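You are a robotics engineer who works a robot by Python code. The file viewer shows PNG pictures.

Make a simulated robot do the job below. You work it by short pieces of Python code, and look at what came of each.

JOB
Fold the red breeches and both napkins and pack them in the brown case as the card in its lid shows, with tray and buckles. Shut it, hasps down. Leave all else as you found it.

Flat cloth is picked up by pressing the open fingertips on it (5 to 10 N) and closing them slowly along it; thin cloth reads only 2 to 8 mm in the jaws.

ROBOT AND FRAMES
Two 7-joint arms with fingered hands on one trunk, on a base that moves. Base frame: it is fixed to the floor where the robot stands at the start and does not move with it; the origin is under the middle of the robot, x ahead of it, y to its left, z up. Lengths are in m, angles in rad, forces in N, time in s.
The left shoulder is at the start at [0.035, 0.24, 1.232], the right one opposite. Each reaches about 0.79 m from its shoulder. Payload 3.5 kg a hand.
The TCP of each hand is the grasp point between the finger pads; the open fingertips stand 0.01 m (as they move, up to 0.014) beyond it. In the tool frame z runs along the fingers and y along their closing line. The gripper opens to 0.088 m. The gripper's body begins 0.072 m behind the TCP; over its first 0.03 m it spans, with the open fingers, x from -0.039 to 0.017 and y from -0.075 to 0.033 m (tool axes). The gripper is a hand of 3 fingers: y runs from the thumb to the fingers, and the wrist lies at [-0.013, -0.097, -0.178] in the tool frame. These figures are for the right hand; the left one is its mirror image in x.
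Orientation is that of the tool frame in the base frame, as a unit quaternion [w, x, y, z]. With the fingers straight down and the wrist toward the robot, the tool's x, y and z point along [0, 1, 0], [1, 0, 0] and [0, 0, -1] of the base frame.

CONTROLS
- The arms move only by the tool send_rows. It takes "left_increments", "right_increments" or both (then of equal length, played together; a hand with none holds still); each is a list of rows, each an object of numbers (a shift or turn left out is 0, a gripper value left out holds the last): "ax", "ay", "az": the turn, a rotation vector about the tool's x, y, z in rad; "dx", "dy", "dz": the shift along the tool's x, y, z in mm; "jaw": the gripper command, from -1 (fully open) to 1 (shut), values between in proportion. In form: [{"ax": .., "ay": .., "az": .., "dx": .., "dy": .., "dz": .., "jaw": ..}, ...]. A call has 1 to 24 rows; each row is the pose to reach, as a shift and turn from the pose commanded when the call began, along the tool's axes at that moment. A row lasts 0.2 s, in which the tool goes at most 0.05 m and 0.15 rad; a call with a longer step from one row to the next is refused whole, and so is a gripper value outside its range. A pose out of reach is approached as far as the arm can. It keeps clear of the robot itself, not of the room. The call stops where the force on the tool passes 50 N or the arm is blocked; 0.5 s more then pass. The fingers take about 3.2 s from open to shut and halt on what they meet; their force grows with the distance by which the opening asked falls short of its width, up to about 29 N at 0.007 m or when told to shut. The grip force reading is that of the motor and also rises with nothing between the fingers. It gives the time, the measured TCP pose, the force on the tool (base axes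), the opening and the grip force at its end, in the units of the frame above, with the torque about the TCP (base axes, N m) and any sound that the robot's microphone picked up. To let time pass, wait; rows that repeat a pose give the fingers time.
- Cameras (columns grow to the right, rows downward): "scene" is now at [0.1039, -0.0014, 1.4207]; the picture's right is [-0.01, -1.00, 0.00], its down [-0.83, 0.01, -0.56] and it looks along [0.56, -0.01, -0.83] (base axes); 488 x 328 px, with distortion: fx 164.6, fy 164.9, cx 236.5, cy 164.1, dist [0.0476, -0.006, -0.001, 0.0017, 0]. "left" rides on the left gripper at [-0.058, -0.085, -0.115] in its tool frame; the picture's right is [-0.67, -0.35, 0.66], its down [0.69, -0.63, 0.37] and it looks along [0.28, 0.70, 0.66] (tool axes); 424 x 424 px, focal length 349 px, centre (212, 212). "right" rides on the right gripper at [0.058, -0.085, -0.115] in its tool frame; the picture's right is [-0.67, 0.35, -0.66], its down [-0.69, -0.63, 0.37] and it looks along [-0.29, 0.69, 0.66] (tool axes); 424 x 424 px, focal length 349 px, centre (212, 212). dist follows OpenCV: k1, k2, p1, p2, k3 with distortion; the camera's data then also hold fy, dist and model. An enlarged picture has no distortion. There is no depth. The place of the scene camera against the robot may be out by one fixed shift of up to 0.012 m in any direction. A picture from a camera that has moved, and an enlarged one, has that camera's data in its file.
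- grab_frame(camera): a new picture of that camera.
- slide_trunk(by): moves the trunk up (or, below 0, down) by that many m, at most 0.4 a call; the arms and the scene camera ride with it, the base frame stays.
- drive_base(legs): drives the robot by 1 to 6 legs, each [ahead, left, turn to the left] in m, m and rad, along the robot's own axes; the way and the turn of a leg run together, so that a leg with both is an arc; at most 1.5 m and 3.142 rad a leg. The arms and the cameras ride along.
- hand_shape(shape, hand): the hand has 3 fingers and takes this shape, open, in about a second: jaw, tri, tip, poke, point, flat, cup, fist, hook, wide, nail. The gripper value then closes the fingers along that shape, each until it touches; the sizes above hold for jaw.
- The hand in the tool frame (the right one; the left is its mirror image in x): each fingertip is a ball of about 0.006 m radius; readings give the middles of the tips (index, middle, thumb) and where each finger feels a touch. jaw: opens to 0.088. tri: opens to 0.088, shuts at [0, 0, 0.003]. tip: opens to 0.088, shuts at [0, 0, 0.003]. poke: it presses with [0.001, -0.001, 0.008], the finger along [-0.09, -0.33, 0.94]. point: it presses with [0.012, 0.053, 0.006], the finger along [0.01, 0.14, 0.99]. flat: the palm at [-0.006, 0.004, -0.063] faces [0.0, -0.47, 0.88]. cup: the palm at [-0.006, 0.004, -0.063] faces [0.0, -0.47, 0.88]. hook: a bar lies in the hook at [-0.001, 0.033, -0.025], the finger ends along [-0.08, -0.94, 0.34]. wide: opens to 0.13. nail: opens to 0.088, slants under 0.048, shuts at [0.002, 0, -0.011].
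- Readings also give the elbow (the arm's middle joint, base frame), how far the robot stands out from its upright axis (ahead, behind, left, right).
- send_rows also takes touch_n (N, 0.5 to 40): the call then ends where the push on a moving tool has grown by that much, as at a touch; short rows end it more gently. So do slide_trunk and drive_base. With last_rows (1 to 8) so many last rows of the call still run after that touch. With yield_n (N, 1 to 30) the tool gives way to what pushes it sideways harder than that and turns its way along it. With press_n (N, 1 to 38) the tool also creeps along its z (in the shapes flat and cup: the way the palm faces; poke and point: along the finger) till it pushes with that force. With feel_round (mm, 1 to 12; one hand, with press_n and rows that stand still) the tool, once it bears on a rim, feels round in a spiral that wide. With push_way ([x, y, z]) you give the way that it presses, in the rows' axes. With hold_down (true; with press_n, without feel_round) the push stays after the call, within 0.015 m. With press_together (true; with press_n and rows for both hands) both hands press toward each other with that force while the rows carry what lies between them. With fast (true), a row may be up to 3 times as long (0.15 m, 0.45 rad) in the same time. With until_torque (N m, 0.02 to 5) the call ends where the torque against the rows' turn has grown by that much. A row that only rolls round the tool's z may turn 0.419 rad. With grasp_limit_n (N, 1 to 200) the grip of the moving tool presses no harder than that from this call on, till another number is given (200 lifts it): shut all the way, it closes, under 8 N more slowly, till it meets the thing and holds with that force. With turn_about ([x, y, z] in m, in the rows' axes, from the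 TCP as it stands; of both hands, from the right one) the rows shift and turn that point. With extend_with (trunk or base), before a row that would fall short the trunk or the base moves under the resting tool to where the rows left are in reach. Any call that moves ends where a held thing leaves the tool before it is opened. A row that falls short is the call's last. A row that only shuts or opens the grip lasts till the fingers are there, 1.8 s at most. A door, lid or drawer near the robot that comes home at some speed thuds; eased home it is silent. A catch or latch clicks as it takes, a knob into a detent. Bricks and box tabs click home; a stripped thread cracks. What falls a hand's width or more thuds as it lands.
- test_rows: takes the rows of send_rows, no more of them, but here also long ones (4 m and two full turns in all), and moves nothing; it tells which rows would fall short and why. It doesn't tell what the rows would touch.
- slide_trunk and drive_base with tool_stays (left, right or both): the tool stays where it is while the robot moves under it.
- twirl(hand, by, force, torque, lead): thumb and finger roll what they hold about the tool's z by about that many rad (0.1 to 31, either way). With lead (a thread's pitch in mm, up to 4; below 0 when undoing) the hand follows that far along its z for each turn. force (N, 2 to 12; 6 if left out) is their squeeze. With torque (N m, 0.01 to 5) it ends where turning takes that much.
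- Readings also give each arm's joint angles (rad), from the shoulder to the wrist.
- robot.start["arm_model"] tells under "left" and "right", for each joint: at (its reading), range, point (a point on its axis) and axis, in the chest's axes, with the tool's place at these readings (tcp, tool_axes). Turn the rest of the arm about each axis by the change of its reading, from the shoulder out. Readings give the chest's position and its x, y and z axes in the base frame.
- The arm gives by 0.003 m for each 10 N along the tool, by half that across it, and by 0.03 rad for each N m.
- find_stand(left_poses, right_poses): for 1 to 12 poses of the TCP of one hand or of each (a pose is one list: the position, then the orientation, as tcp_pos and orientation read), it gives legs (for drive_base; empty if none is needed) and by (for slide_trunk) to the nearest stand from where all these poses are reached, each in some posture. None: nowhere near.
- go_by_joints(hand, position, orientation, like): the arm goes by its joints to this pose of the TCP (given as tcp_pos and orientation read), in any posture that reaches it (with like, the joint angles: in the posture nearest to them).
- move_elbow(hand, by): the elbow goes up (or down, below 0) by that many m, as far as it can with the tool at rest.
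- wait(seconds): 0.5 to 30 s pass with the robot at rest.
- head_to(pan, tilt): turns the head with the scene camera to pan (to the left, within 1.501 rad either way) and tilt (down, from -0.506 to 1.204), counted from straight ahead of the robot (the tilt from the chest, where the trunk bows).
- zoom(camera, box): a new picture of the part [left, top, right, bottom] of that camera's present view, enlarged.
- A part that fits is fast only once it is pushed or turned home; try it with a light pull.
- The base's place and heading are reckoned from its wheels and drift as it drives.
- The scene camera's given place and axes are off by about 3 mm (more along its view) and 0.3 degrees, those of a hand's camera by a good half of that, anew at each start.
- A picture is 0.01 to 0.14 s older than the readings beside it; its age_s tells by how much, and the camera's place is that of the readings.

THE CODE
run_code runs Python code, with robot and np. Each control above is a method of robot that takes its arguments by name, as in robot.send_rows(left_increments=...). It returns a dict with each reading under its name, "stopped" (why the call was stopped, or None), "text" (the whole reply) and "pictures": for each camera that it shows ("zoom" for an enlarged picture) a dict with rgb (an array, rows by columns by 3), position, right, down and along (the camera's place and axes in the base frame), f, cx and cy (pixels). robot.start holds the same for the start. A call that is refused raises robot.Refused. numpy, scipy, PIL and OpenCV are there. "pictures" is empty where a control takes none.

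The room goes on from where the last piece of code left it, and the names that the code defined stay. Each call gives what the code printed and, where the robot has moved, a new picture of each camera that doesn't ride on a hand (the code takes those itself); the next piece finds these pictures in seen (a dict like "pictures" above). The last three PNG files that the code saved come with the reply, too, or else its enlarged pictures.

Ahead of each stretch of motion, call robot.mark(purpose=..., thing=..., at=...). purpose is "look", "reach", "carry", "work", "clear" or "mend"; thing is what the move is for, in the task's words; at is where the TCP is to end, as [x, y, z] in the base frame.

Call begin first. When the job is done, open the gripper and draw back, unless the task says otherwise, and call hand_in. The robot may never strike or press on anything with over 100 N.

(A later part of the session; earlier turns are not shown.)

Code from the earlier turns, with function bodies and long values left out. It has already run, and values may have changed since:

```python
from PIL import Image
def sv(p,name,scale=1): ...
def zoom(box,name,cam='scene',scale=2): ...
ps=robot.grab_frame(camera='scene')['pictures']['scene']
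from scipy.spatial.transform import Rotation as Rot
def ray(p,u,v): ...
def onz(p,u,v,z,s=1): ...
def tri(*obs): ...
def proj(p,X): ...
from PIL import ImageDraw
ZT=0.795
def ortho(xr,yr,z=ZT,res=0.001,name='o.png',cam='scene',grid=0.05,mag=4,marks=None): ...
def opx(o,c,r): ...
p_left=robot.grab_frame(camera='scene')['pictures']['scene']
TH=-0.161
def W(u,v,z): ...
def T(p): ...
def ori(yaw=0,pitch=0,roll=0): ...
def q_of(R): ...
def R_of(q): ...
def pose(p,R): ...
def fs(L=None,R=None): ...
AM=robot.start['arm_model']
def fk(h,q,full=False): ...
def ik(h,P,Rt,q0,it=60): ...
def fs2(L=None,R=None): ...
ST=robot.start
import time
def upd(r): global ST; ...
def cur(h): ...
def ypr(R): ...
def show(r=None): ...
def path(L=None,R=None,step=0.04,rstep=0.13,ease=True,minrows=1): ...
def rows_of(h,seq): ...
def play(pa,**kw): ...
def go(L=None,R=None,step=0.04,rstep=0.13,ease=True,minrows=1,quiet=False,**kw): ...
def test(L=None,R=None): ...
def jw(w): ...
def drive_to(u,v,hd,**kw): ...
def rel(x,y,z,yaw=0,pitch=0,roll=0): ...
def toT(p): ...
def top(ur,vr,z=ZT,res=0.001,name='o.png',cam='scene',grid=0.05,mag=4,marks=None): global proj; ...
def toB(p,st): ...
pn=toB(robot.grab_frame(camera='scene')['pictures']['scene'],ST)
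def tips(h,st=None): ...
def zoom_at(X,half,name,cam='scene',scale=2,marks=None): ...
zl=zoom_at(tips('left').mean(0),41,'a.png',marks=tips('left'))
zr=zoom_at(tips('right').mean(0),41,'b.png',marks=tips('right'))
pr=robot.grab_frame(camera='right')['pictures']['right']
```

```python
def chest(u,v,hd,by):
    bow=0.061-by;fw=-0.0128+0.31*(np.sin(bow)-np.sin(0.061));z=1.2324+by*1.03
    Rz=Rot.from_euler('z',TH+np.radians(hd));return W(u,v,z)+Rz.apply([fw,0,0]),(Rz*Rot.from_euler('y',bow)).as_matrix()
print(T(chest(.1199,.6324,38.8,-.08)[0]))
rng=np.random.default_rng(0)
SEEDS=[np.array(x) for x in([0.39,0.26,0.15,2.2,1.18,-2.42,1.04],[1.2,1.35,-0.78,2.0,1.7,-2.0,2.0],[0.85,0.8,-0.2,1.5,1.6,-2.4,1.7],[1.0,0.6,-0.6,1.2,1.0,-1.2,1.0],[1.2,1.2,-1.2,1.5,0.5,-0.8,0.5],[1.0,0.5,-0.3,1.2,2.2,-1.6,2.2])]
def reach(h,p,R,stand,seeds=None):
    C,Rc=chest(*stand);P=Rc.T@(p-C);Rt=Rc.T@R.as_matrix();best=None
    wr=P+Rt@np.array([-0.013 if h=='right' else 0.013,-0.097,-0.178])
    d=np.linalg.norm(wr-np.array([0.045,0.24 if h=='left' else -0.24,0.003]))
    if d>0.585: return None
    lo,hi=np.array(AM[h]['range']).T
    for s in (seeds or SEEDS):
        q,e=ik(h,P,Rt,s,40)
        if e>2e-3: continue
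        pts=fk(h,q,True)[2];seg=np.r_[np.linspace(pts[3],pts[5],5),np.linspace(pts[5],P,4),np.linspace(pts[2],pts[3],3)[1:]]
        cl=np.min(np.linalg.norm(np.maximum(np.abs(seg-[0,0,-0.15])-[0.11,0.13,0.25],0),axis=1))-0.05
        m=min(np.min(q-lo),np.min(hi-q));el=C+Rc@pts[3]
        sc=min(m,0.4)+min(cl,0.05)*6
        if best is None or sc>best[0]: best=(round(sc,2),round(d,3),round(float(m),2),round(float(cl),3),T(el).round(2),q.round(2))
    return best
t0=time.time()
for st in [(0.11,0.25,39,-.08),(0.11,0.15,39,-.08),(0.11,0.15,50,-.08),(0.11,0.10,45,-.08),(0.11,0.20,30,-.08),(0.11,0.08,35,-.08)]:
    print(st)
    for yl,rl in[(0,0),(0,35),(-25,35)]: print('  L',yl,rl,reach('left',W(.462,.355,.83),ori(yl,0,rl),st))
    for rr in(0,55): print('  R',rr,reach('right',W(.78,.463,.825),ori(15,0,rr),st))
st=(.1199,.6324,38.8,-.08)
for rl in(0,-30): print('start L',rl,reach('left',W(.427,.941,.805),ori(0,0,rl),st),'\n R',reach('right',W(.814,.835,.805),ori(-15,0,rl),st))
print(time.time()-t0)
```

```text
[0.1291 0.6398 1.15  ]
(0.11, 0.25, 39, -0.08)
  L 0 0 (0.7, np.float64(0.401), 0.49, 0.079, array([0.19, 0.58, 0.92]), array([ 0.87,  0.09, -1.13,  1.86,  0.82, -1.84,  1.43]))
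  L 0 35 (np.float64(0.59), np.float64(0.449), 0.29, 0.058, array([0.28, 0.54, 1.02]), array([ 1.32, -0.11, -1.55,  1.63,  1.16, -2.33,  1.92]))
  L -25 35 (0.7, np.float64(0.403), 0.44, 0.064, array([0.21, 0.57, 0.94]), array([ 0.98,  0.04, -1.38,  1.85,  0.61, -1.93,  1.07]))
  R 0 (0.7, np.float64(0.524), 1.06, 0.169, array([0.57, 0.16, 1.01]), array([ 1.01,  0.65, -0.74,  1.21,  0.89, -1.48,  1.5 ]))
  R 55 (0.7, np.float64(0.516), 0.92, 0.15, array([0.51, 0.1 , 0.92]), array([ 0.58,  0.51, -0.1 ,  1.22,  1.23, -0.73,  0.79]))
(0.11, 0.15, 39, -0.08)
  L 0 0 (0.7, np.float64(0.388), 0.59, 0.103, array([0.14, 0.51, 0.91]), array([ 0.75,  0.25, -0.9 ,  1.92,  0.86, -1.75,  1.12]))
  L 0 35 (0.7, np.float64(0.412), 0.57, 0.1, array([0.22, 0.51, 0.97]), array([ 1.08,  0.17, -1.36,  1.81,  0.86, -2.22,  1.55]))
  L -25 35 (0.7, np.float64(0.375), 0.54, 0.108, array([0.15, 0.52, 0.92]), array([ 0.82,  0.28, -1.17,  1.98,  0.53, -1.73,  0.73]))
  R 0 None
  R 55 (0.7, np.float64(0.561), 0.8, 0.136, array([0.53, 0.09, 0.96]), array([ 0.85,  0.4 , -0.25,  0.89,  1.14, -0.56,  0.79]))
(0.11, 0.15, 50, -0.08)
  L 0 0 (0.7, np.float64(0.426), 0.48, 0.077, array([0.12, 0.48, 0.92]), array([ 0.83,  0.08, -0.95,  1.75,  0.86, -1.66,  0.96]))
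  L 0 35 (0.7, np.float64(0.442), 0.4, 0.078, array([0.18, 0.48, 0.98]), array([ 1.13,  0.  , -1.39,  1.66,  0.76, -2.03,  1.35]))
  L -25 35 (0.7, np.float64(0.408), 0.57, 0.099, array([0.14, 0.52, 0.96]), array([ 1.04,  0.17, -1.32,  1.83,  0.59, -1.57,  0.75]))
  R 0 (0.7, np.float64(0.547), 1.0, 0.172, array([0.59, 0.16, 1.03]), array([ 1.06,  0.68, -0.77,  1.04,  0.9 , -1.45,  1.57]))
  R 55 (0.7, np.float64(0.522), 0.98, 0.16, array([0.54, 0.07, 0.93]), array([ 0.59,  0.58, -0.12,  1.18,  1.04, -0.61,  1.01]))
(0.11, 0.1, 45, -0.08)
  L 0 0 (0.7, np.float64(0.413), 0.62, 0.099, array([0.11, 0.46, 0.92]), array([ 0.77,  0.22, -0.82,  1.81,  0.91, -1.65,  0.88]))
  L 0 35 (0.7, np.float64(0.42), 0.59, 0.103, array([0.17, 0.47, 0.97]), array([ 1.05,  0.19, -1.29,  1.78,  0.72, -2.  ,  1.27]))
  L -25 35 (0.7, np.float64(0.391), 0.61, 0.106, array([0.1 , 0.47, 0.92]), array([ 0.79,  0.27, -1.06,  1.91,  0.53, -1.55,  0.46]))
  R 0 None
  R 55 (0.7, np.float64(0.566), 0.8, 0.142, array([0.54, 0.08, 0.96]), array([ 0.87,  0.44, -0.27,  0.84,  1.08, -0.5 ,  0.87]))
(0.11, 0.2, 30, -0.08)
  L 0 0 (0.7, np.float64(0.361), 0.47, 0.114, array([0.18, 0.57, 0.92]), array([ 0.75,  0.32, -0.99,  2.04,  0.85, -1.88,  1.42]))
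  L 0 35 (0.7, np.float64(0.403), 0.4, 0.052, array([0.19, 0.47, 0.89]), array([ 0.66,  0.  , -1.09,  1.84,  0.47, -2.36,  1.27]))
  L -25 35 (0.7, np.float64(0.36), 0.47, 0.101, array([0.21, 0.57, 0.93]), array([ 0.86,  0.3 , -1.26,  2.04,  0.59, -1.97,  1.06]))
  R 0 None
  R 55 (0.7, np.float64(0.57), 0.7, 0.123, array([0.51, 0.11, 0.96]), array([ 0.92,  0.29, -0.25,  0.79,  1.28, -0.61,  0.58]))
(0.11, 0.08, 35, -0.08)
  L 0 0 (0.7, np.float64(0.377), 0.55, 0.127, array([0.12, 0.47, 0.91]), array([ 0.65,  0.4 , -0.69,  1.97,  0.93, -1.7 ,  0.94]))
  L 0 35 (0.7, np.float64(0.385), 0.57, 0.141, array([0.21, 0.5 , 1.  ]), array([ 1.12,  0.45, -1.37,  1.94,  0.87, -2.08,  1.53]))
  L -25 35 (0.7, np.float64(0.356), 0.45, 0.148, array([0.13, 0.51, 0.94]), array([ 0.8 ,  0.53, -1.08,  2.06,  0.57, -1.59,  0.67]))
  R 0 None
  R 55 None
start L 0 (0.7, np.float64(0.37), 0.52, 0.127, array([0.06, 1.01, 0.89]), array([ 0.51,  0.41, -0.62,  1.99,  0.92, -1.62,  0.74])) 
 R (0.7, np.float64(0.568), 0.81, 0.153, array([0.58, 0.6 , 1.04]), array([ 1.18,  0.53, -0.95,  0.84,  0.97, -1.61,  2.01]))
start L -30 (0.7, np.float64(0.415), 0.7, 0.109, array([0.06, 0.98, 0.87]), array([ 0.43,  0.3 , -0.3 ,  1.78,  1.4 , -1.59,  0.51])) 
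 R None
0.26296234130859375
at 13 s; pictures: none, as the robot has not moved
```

```python
def hold(n,L=None,R=None,**kw):
    a={}
    for h,j in(('left',L),('right',R)):
        if j is not None: a[h+'_increments']=[({} if j is True else {'jaw':float(j)}) or {'dx':0.0} for _ in range(n)]
    r=upd(robot.send_rows(**a,**kw));show(r);return r
j7=jw(0.07)
robot.mark(purpose='reach',thing='red breeches',at=W(.428,.94,ZT+.012).tolist())
go(L=[(W(.41,.96,.90),ori(3),j7),(W(.428,.940,.822),ori(-3),j7)],R=[(W(.80,.81,.90),ori(-10),j7),(W(.812,.833,.822),ori(-15),j7)])
hold(8,True,True,press_n=7)
pl=robot.grab_frame(camera='left')['pictures']['left']; sv(pl,'a.png',2)
pr=robot.grab_frame(camera='right')['pictures']['right']; sv(pr,'b.png',2)
print([T(x) for x in tips('left')],[T(x) for x in tips('right')])
```

```text
t 15.2 stopped: None
  left T [0.428  0.9389 0.8212] ypr [-3.4 -0.1 -0.1] F [0.3, -0.7, -0.2] w 0.0691 g 0.1 elb [0.09 1.11 1.  ] q [ 0.91  0.78 -1.08  2.06  1.   -1.3   1.06]
  right T [0.8106 0.8341 0.8203] ypr [-14.9  -0.1   0.1] F [0.0, 1.6, 1.3] w 0.0698 g 0.1 elb [0.59 0.59 1.05] q [ 1.21  0.61 -1.04  0.98  1.09 -1.69  2.11]
  base [0.1199 0.6324] 38.8 chest [0.1343 0.6406 1.1503] bow 0.141 trunk [-0.228, 0.227] out [0.7, 0.26, 0.46, 0.4]
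  > left joints allow a turn about the tool's z of: [4.887, -1.571]
  > right joints allow a turn about the tool's z of: [0.349, -1.92]
t 17.3 stopped: None
  left T [0.4278 0.939  0.8102] ypr [-3.3  0.3  0. ] F [1.5, -0.9, 8.5] w 0.071 g 0.0 elb [0.09 1.11 1.  ] q [ 0.88  0.77 -1.08  2.04  0.96 -1.27  1.04]
  right T [0.8114 0.8341 0.8109] ypr [-14.9  -0.1   0.1] F [0.0, 0.2, 7.9] w 0.0698 g 0.1 elb [0.59 0.59 1.05] q [ 1.21  0.59 -1.04  0.93  1.07 -1.65  2.09]
  base [0.1199 0.6324] 38.8 chest [0.1325 0.6397 1.1504] bow 0.139 trunk [-0.228, 0.227] out [0.7, 0.26, 0.46, 0.39]
  > left_mean force: [0.72, -0.73, 3.27]
  > right_mean force: [-0.05, 0.97, 3.14]
  > right_touch: [-, [-0.0075, 0.0419, 0.01], -]
  > left joints allow a turn about the tool's z of: [4.712, -1.571]
  > right joints allow a turn about the tool's z of: [0.349, -1.92]
[array([0.4683, 0.9323, 0.8079]), array([0.4685, 0.9456, 0.8067]), array([0.3855, 0.9418, 0.807 ])] [array([0.8522, 0.8285, 0.8071]), array([0.8485, 0.8144, 0.8073]), array([0.7712, 0.8446, 0.8094])]
at 17 s; pictures: scene, a.png, b.png
```

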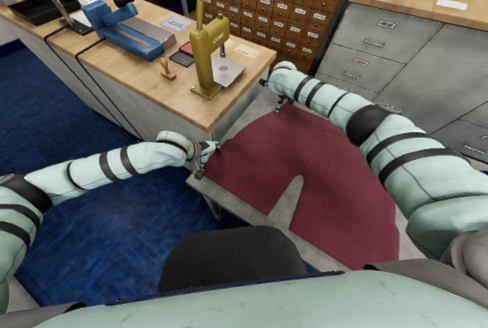

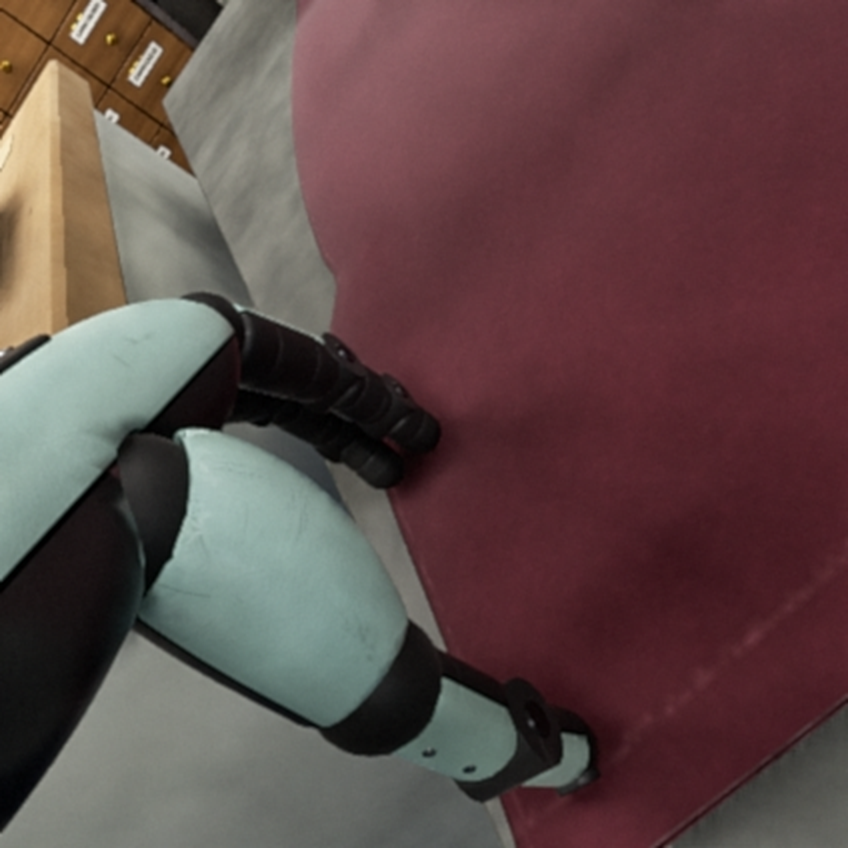

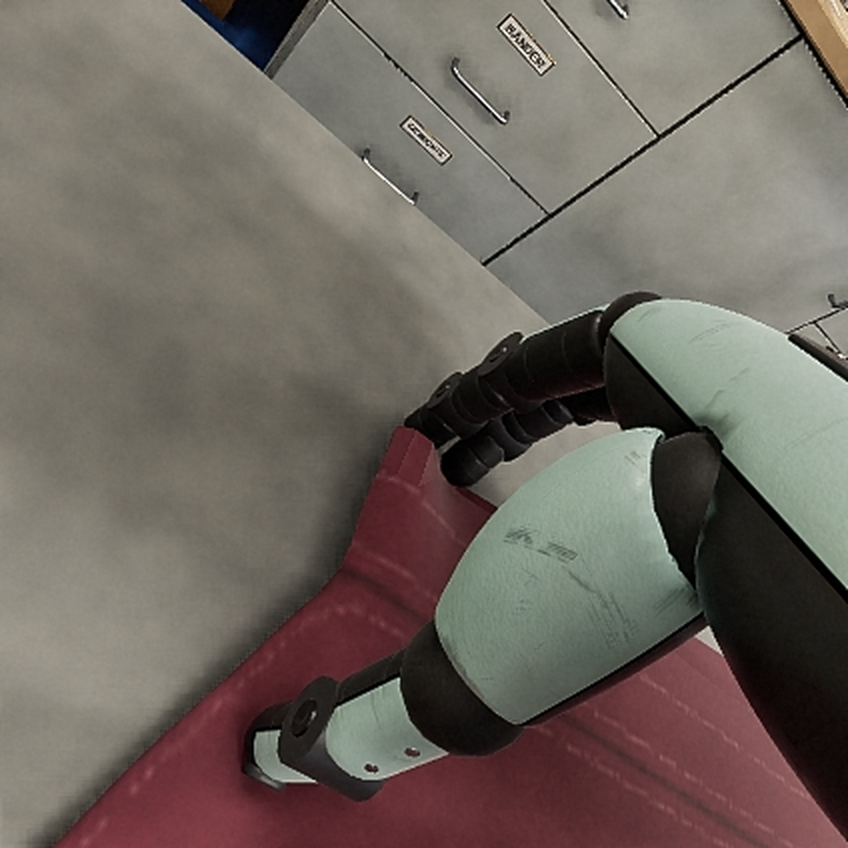

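```python
def pinch(L=None,R=None,w0=0.07,press=7,n=None,**kw):
    """L,R: share of the finger travel that the hand shifts along tool y (+1: fingers stay, -1: thumb stays, 0: centred)"""
    n=n or max(2,int(round((w0-0.012)/0.005)));a={}
    ws=list(np.linspace(w0,0.012,n+1)[1:])+[0,0,0]
    for h,s in(('left',L),('right',R)):
        if s is None: continue
        a[h+'_increments']=[dict(dy=float(s*(w0-max(w,0.006))/2*1000),jaw=jw(w)) for w in ws]
    r=upd(robot.send_rows(**a,press_n=press,**kw));show(r);return r
def hands(scale=2):
    out={}
    for c,n in(('left','a.png'),('right','b.png')):
        out[c]=robot.grab_frame(camera=c)['pictures'][c]; sv(out[c],n,scale)
    return out
robot.mark(purpose='work',thing='red breeches',at=W(.455,.94,ZT+.015).tolist())
pinch(L=0.85,R=-0.85)
hp=hands(); zz=zoom([170,80,320,180],'c.png')
```

```text
t 20.8 stopped: None
  left T [0.4547 0.9371 0.8102] ypr [-3.4  0.2 -0.1] F [-0.4, -1.5, 8.9] w 0.0086 g 28.8 elb [0.11 1.1  1.  ] q [ 0.93  0.7  -1.09  1.94  0.98 -1.26  1.01]
  right T [0.785 0.841 0.809] ypr [-14.8   0.2   0.1] F [3.5, 1.2, 8.1] w 0.0054 g 30.2 elb [0.59 0.59 1.04] q [ 1.18  0.59 -1.04  1.05  1.08 -1.75  2.2 ]
  base [0.1199 0.6324] 38.8 chest [0.1323 0.6398 1.1504] bow 0.139 trunk [-0.228, 0.227] out [0.68, 0.26, 0.44, 0.4]
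  > left_mean force: [-0.35, -1.11, 9.13]
  > right_mean force: [2.72, 0.24, 7.48]
  > right_touch: [-, [-0.0065, 0.0074, 0.0076], -]
  > left joints allow a turn about the tool's z of: [4.712, -1.745]
  > right joints allow a turn about the tool's z of: [0.524, -2.094]
at 21 s; pictures: scene, a.png, b.png, c.png
```

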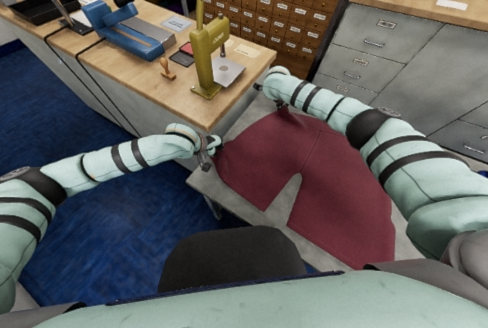

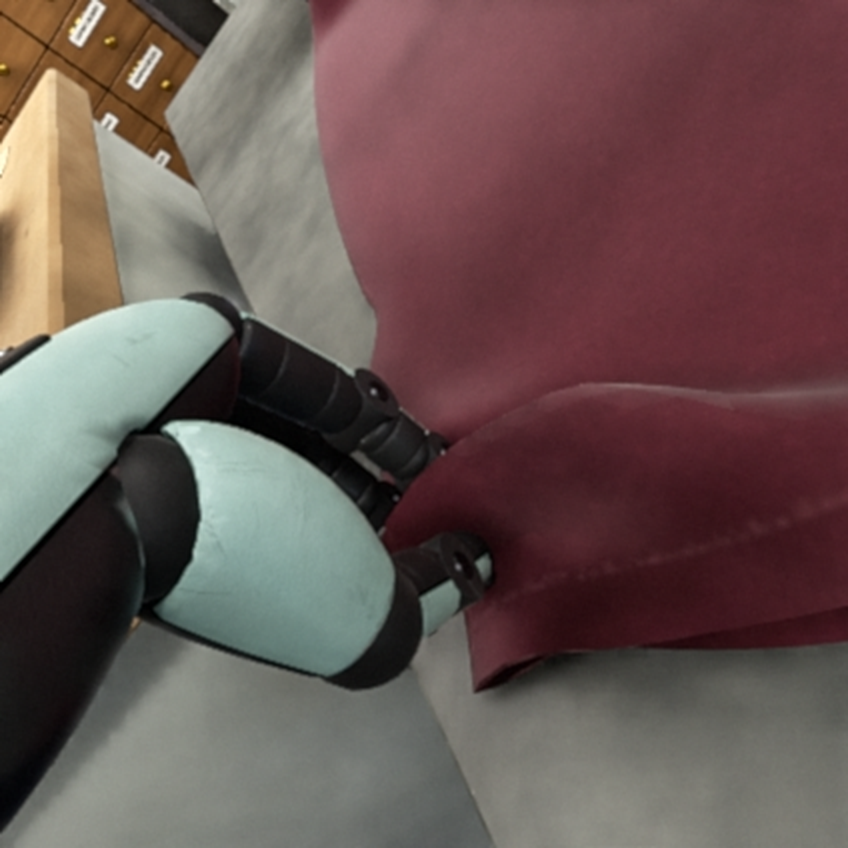

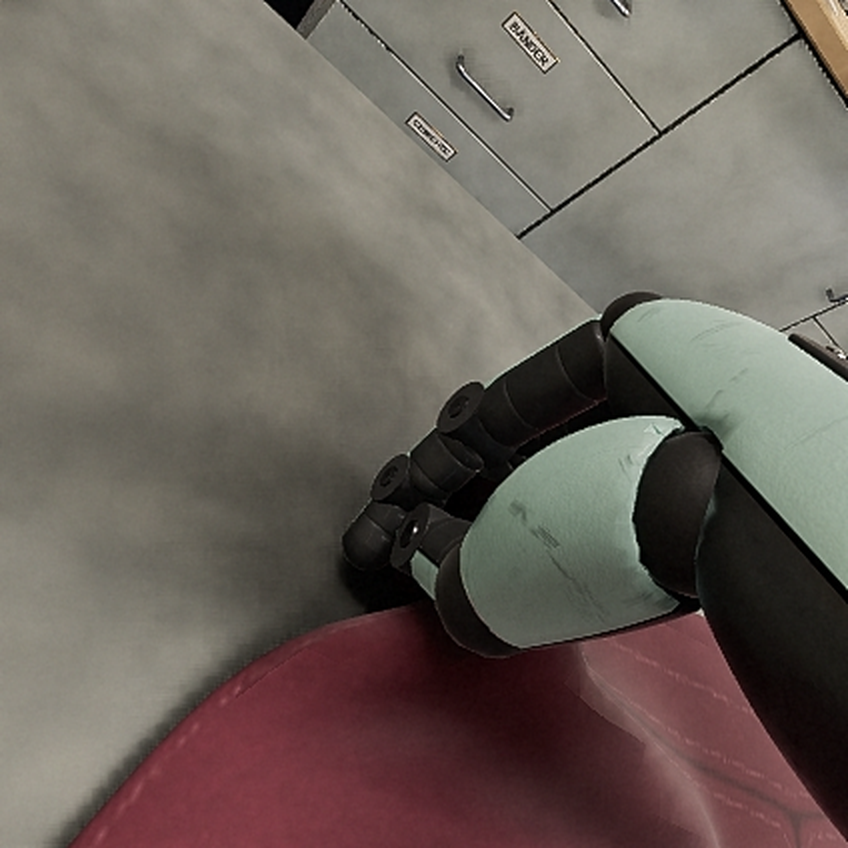

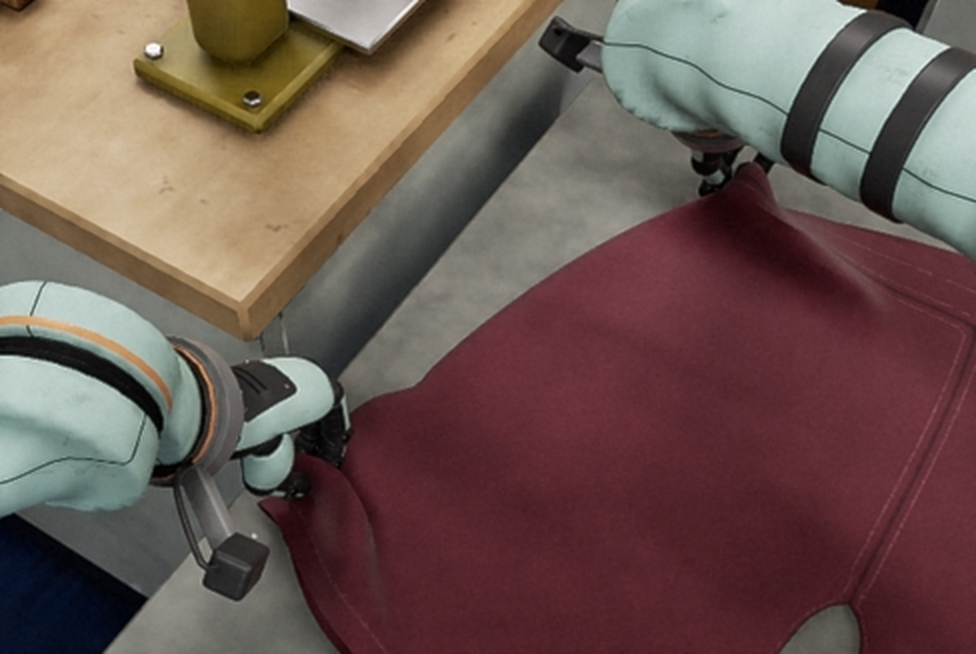

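```python
z1=zoom_at(cur('right')[0],25,'a.png',marks=tips('right'))
z2=zoom([140,200,320,380],'b.png',cam='right')
print(ST['right_fingertips'],ST['left_fingertips'])
o=top([0.28,1.0],[0.25,1.05],name='c.png',marks=[T(x) for x in tips('right')])
```

```text
[[0.0045, 0.0002, -0.0012], [-0.0117, 0.0091, 0.0012], [-0.0009, 0.0095, -0.0047]] [[-0.0065, 0.0109, 0.0024], [0.0101, 0.0091, 0.0016], [-0.0016, -0.0011, -0.0013]]
at 21 s; pictures: a.png, b.png, c.png
```

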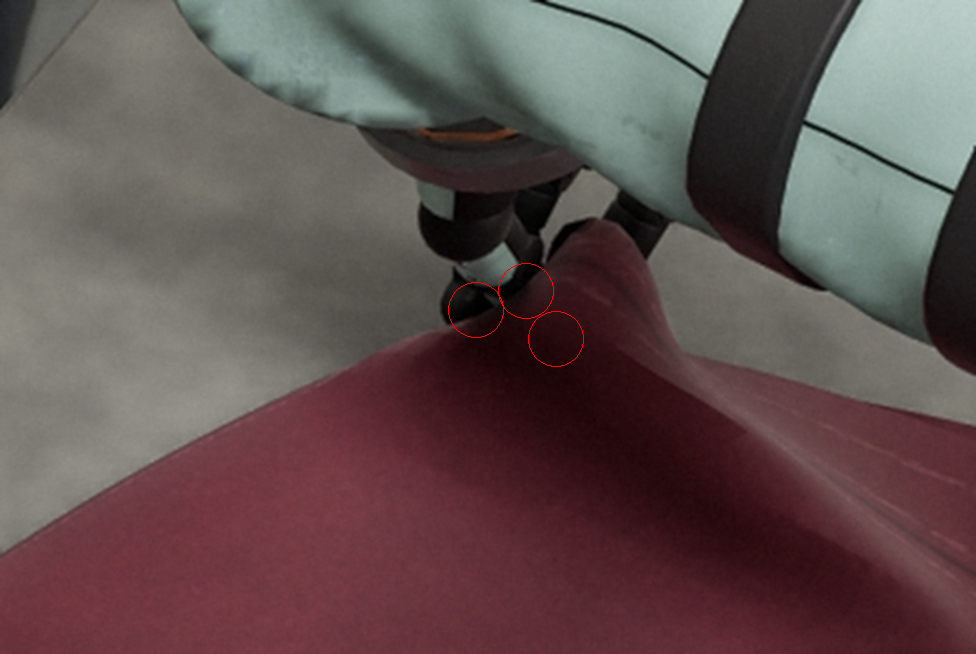

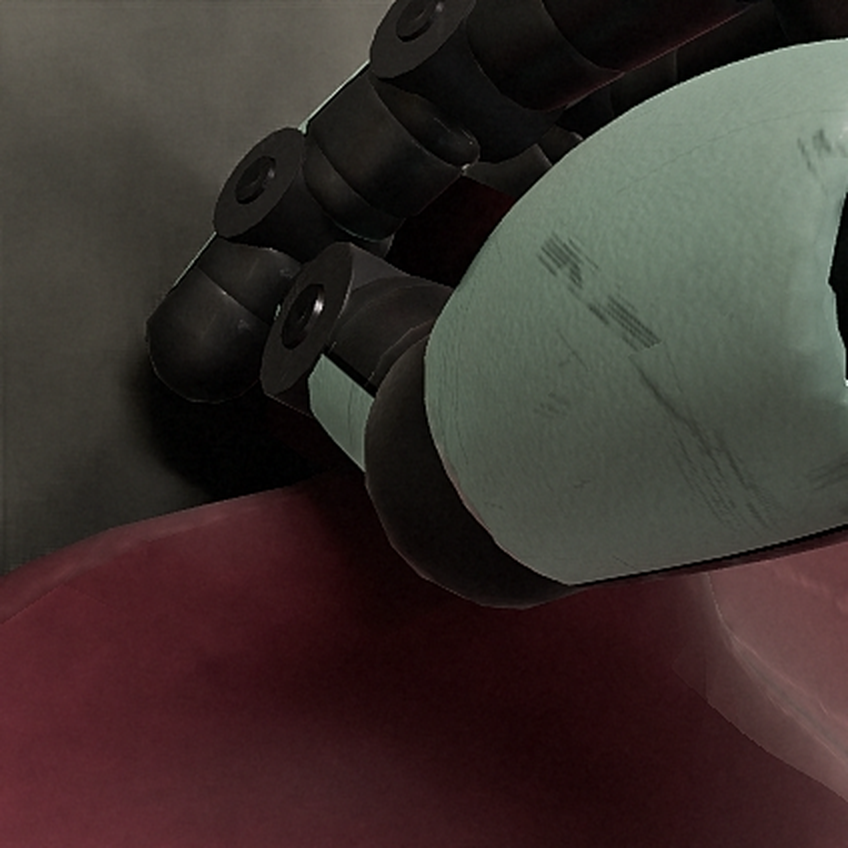

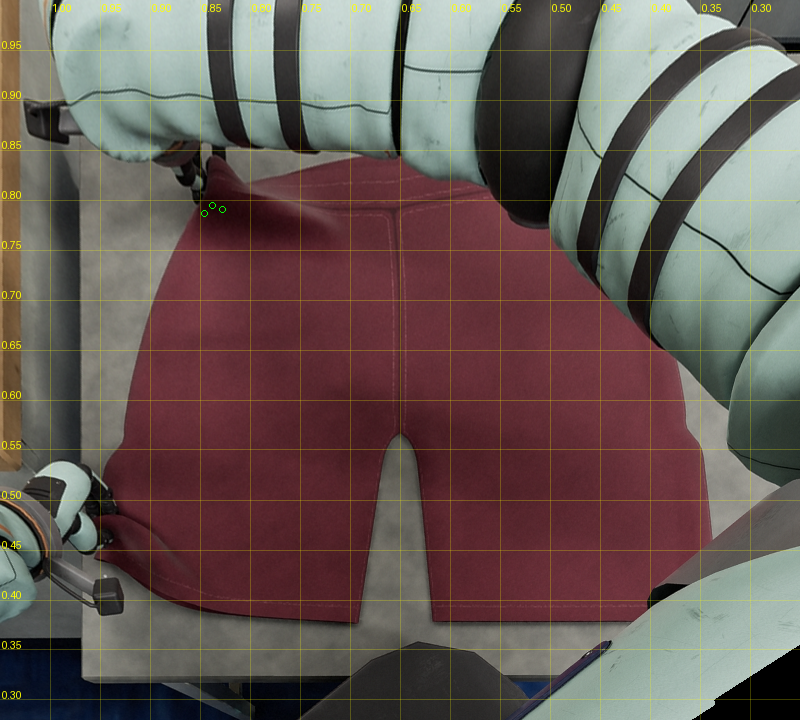

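```python
robot.mark(purpose='work',thing='red breeches',at=W(.455,.925,.85).tolist())
go(L=[(W(.455,.930,.85),ori(-3,0,3))],R=[(W(.785,.833,.85),ori(-14,0,4))],step=0.015)
hp=hands(); zz=zoom([170,70,320,170],'c.png')
print(ST['right_fingertips'],ST['left_fingertips'])
```

```text
t 22.1 stopped: None
  left T [0.4557 0.9307 0.8469] ypr [-3.  -0.   3.1] F [-0.3, -0.8, -1.4] w 0.007 g 28.8 elb [0.13 1.11 1.01] q [ 1.    0.7  -1.08  2.03  1.04 -1.43  1.13]
  right T [0.7852 0.8328 0.8465] ypr [-14.1  -0.4   3.8] F [-0.6, -0.2, -0.6] w 0.0029 g 28.9 elb [0.6  0.56 1.05] q [ 1.16  0.7  -0.97  1.25  1.14 -1.83  2.26]
  base [0.1199 0.6324] 38.8 chest [0.1348 0.6406 1.1502] bow 0.141 trunk [-0.228, 0.227] out [0.67, 0.26, 0.43, 0.43]
  > left joints allow a turn about the tool's z of: [4.887, -1.222]
  > right joints allow a turn about the tool's z of: [0.873, -2.269]
[[0.0043, -0.0018, -0.0019], [-0.0093, 0.0079, 0.0025], [-0.0005, 0.0098, -0.0038]] [[-0.0037, 0.0109, 0.0029], [0.0084, 0.009, 0.003], [-0.0016, -0.0011, -0.0013]]
at 22 s; pictures: scene, a.png, b.png, c.png
```

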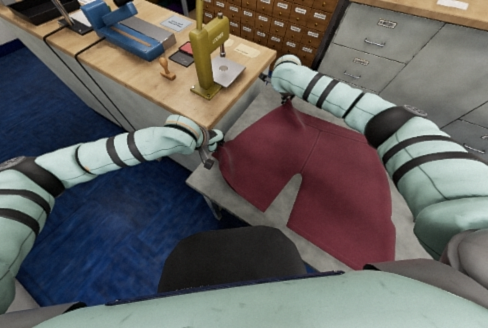

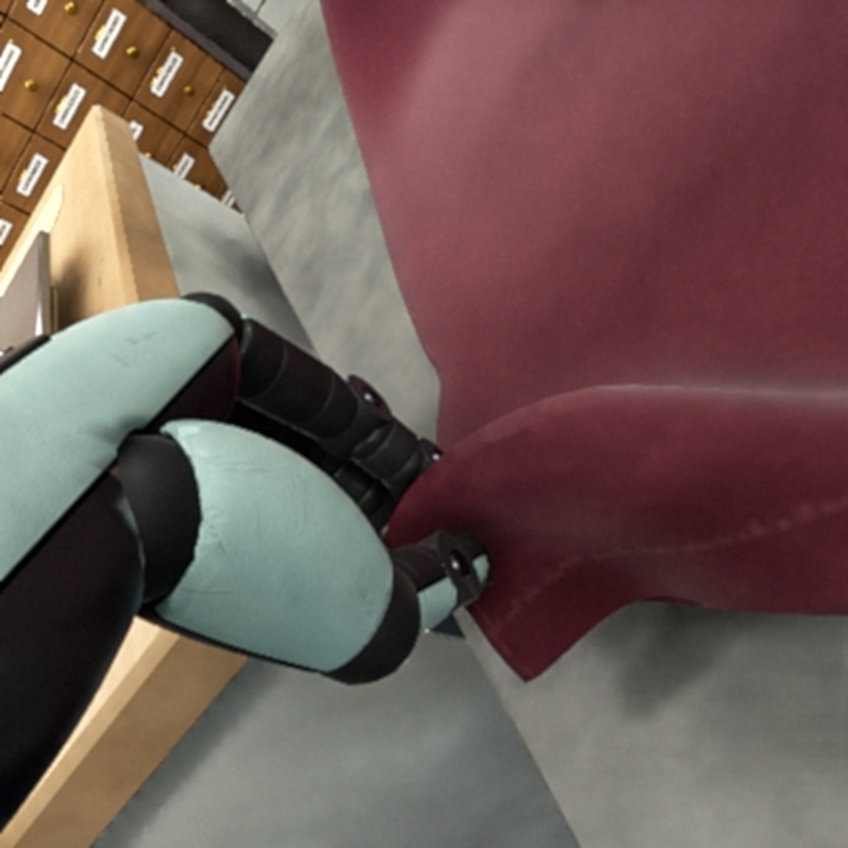

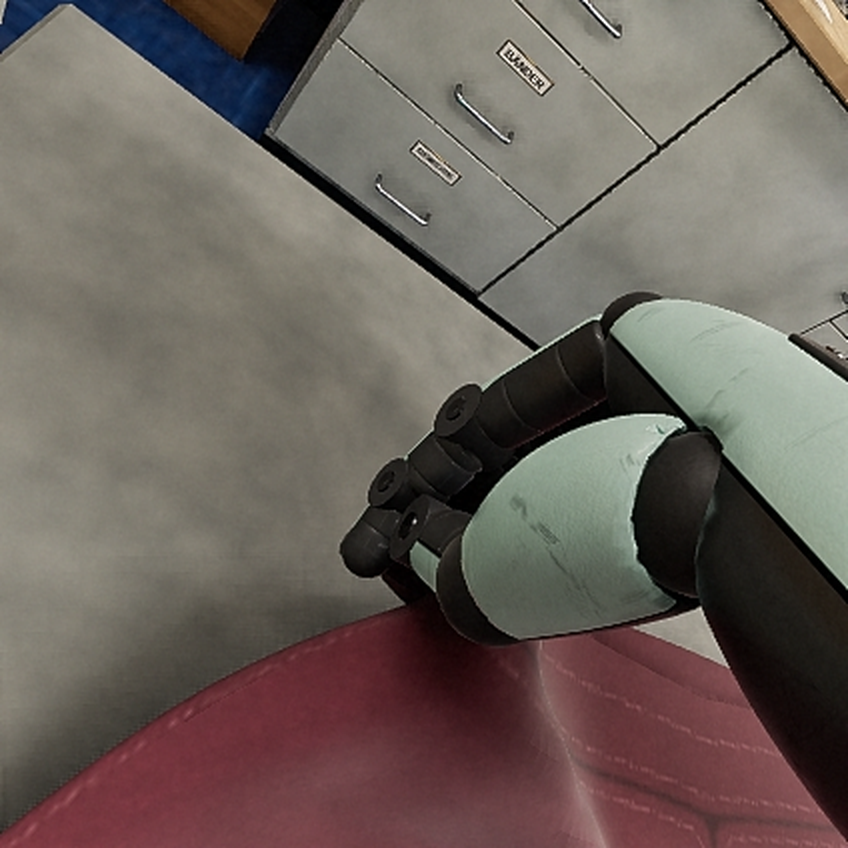

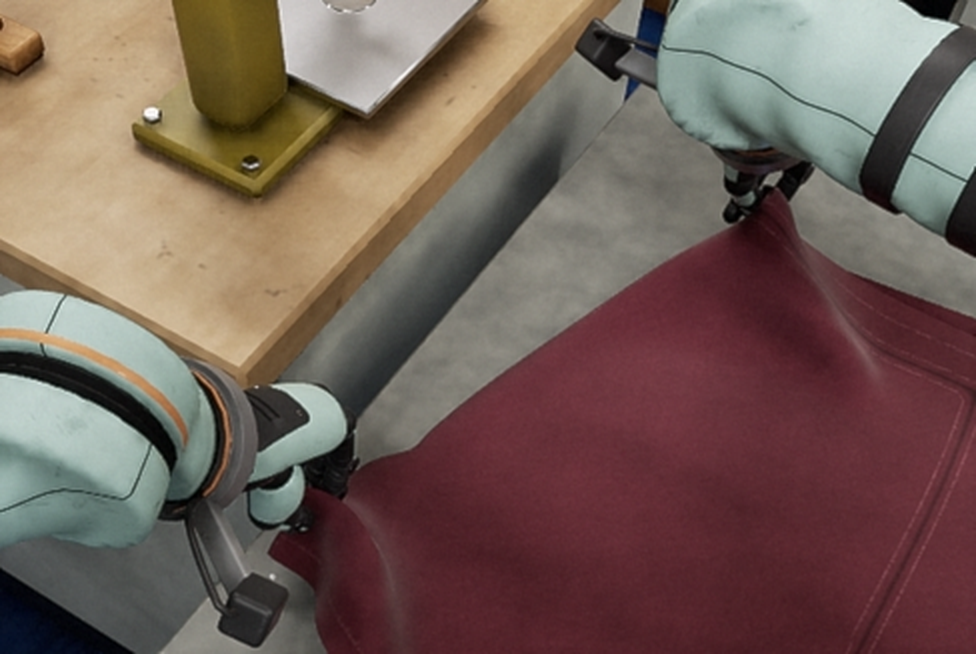

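```python
vc=0.652
def arcp(u,r,phi,k=0.94): return W(u,vc+r*k*np.cos(np.radians(phi)),0.805+r*k*np.sin(np.radians(phi)))
L=[(arcp(.456,.285,28),ori(-3,0,12)),(arcp(.457,.285,47),ori(-5,0,25))]
R=[(arcp(.785,.186,28),ori(-10,0,15)),(arcp(.785,.186,47),ori(-5,0,30))]
test(L,R)
robot.mark(purpose='work',thing='red breeches',at=L[-1][0].tolist())
go(L,R,step=0.03)
hp=hands(); zz=zoom([170,40,410,280],'c.png')
```

```text
6 rows: every row is in reach
left fingertips at the last pose, as now bent (base frame): [[0.595, 0.746, 0.996], [0.596, 0.757, 1.001], [0.584, 0.75, 1.001]]
right fingertips at the last pose, as now bent (base frame): [[0.897, 0.639, 0.937], [0.904, 0.627, 0.926], [0.907, 0.631, 0.936]]
t 24.9 stopped: None
  left T [0.4576 0.8344 1.0005] ypr [-5.  -0.3 25. ] F [1.5, -1.9, -1.1] w 0.007 g 29.0 elb [0.27 1.05 1.14] q [ 1.6   0.42 -1.2   2.15  1.59 -2.25  1.82]
  right T [0.7847 0.7711 0.9323] ypr [-5.4 -0.2 29.9] F [-1.2, 3.2, -1.4] w 0.0026 g 28.9 elb [0.6  0.4  1.08] q [ 0.88  1.18 -0.75  1.81  1.03 -1.35  2.22]
  base [0.1199 0.6324] 38.8 chest [0.1349 0.6393 1.1512] bow 0.14 trunk [-0.228, 0.227] out [0.63, 0.26, 0.31, 0.56]
  > left joints allow a turn about the tool's z of: [2.269, -0.873]
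  > right joints allow a turn about the tool's z of: [0.698, -1.047]
at 25 s; pictures: scene, a.png, b.png, c.png
```

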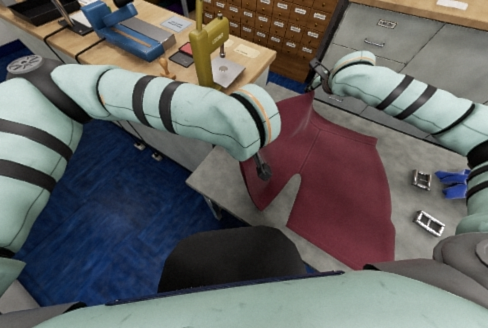

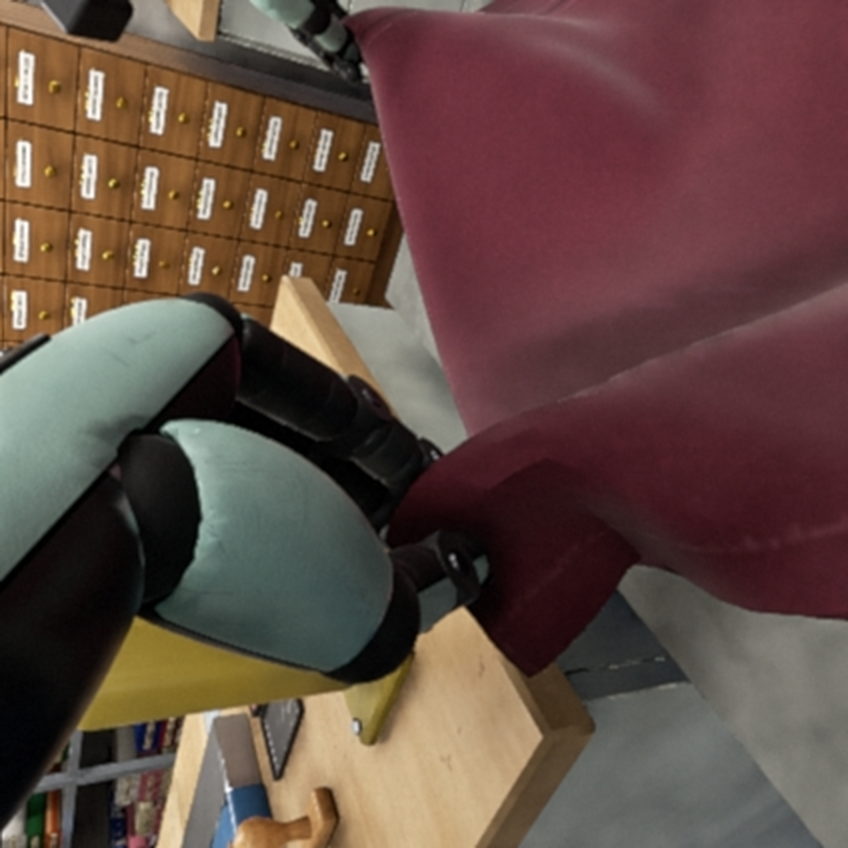

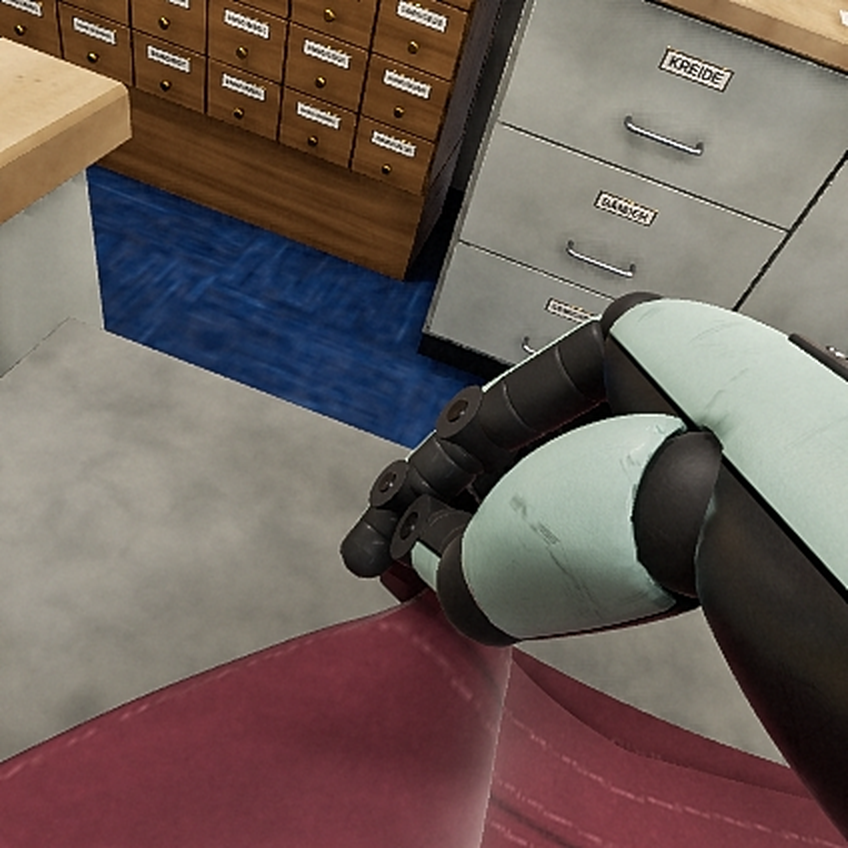

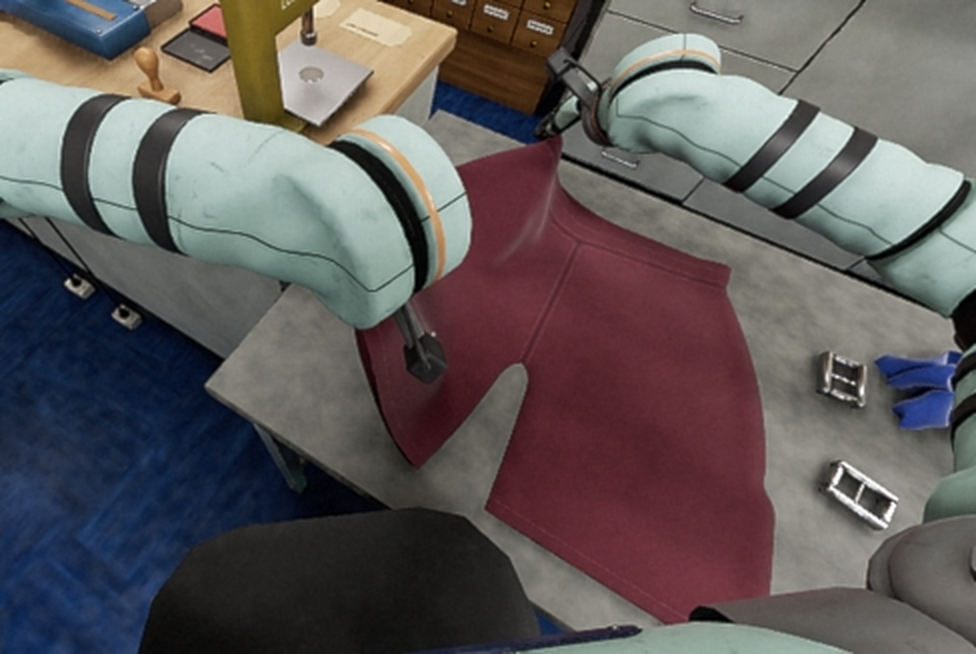

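```python
robot.mark(purpose='work',thing='red breeches',at=W(.457,.60,1.0).tolist())
drive_to(0.118,0.398,38.8)
hp=hands(); zz=zoom([100,20,370,260],'c.png')
```

```text
t 27.3 stopped: None
  left T [0.4523 0.6009 1.0004] ypr [-4.7 -0.4 25. ] F [1.1, -1.4, 0.3] w 0.007 g 29.2 elb [0.26 0.82 1.14] q [ 1.6   0.42 -1.2   2.15  1.59 -2.25  1.81]
  right T [0.7797 0.5391 0.9329] ypr [-5.  -0.1 30.2] F [-0.7, 3.0, 0.2] w 0.0026 g 29.0 elb [0.6  0.17 1.08] q [ 0.88  1.18 -0.75  1.82  1.03 -1.35  2.22]
  base [0.1176 0.3963] 38.9 chest [0.1303 0.4039 1.1512] bow 0.14 trunk [-0.228, 0.226] out [0.63, 0.26, 0.31, 0.56]
at 28 s; pictures: scene, a.png, b.png, c.png
```

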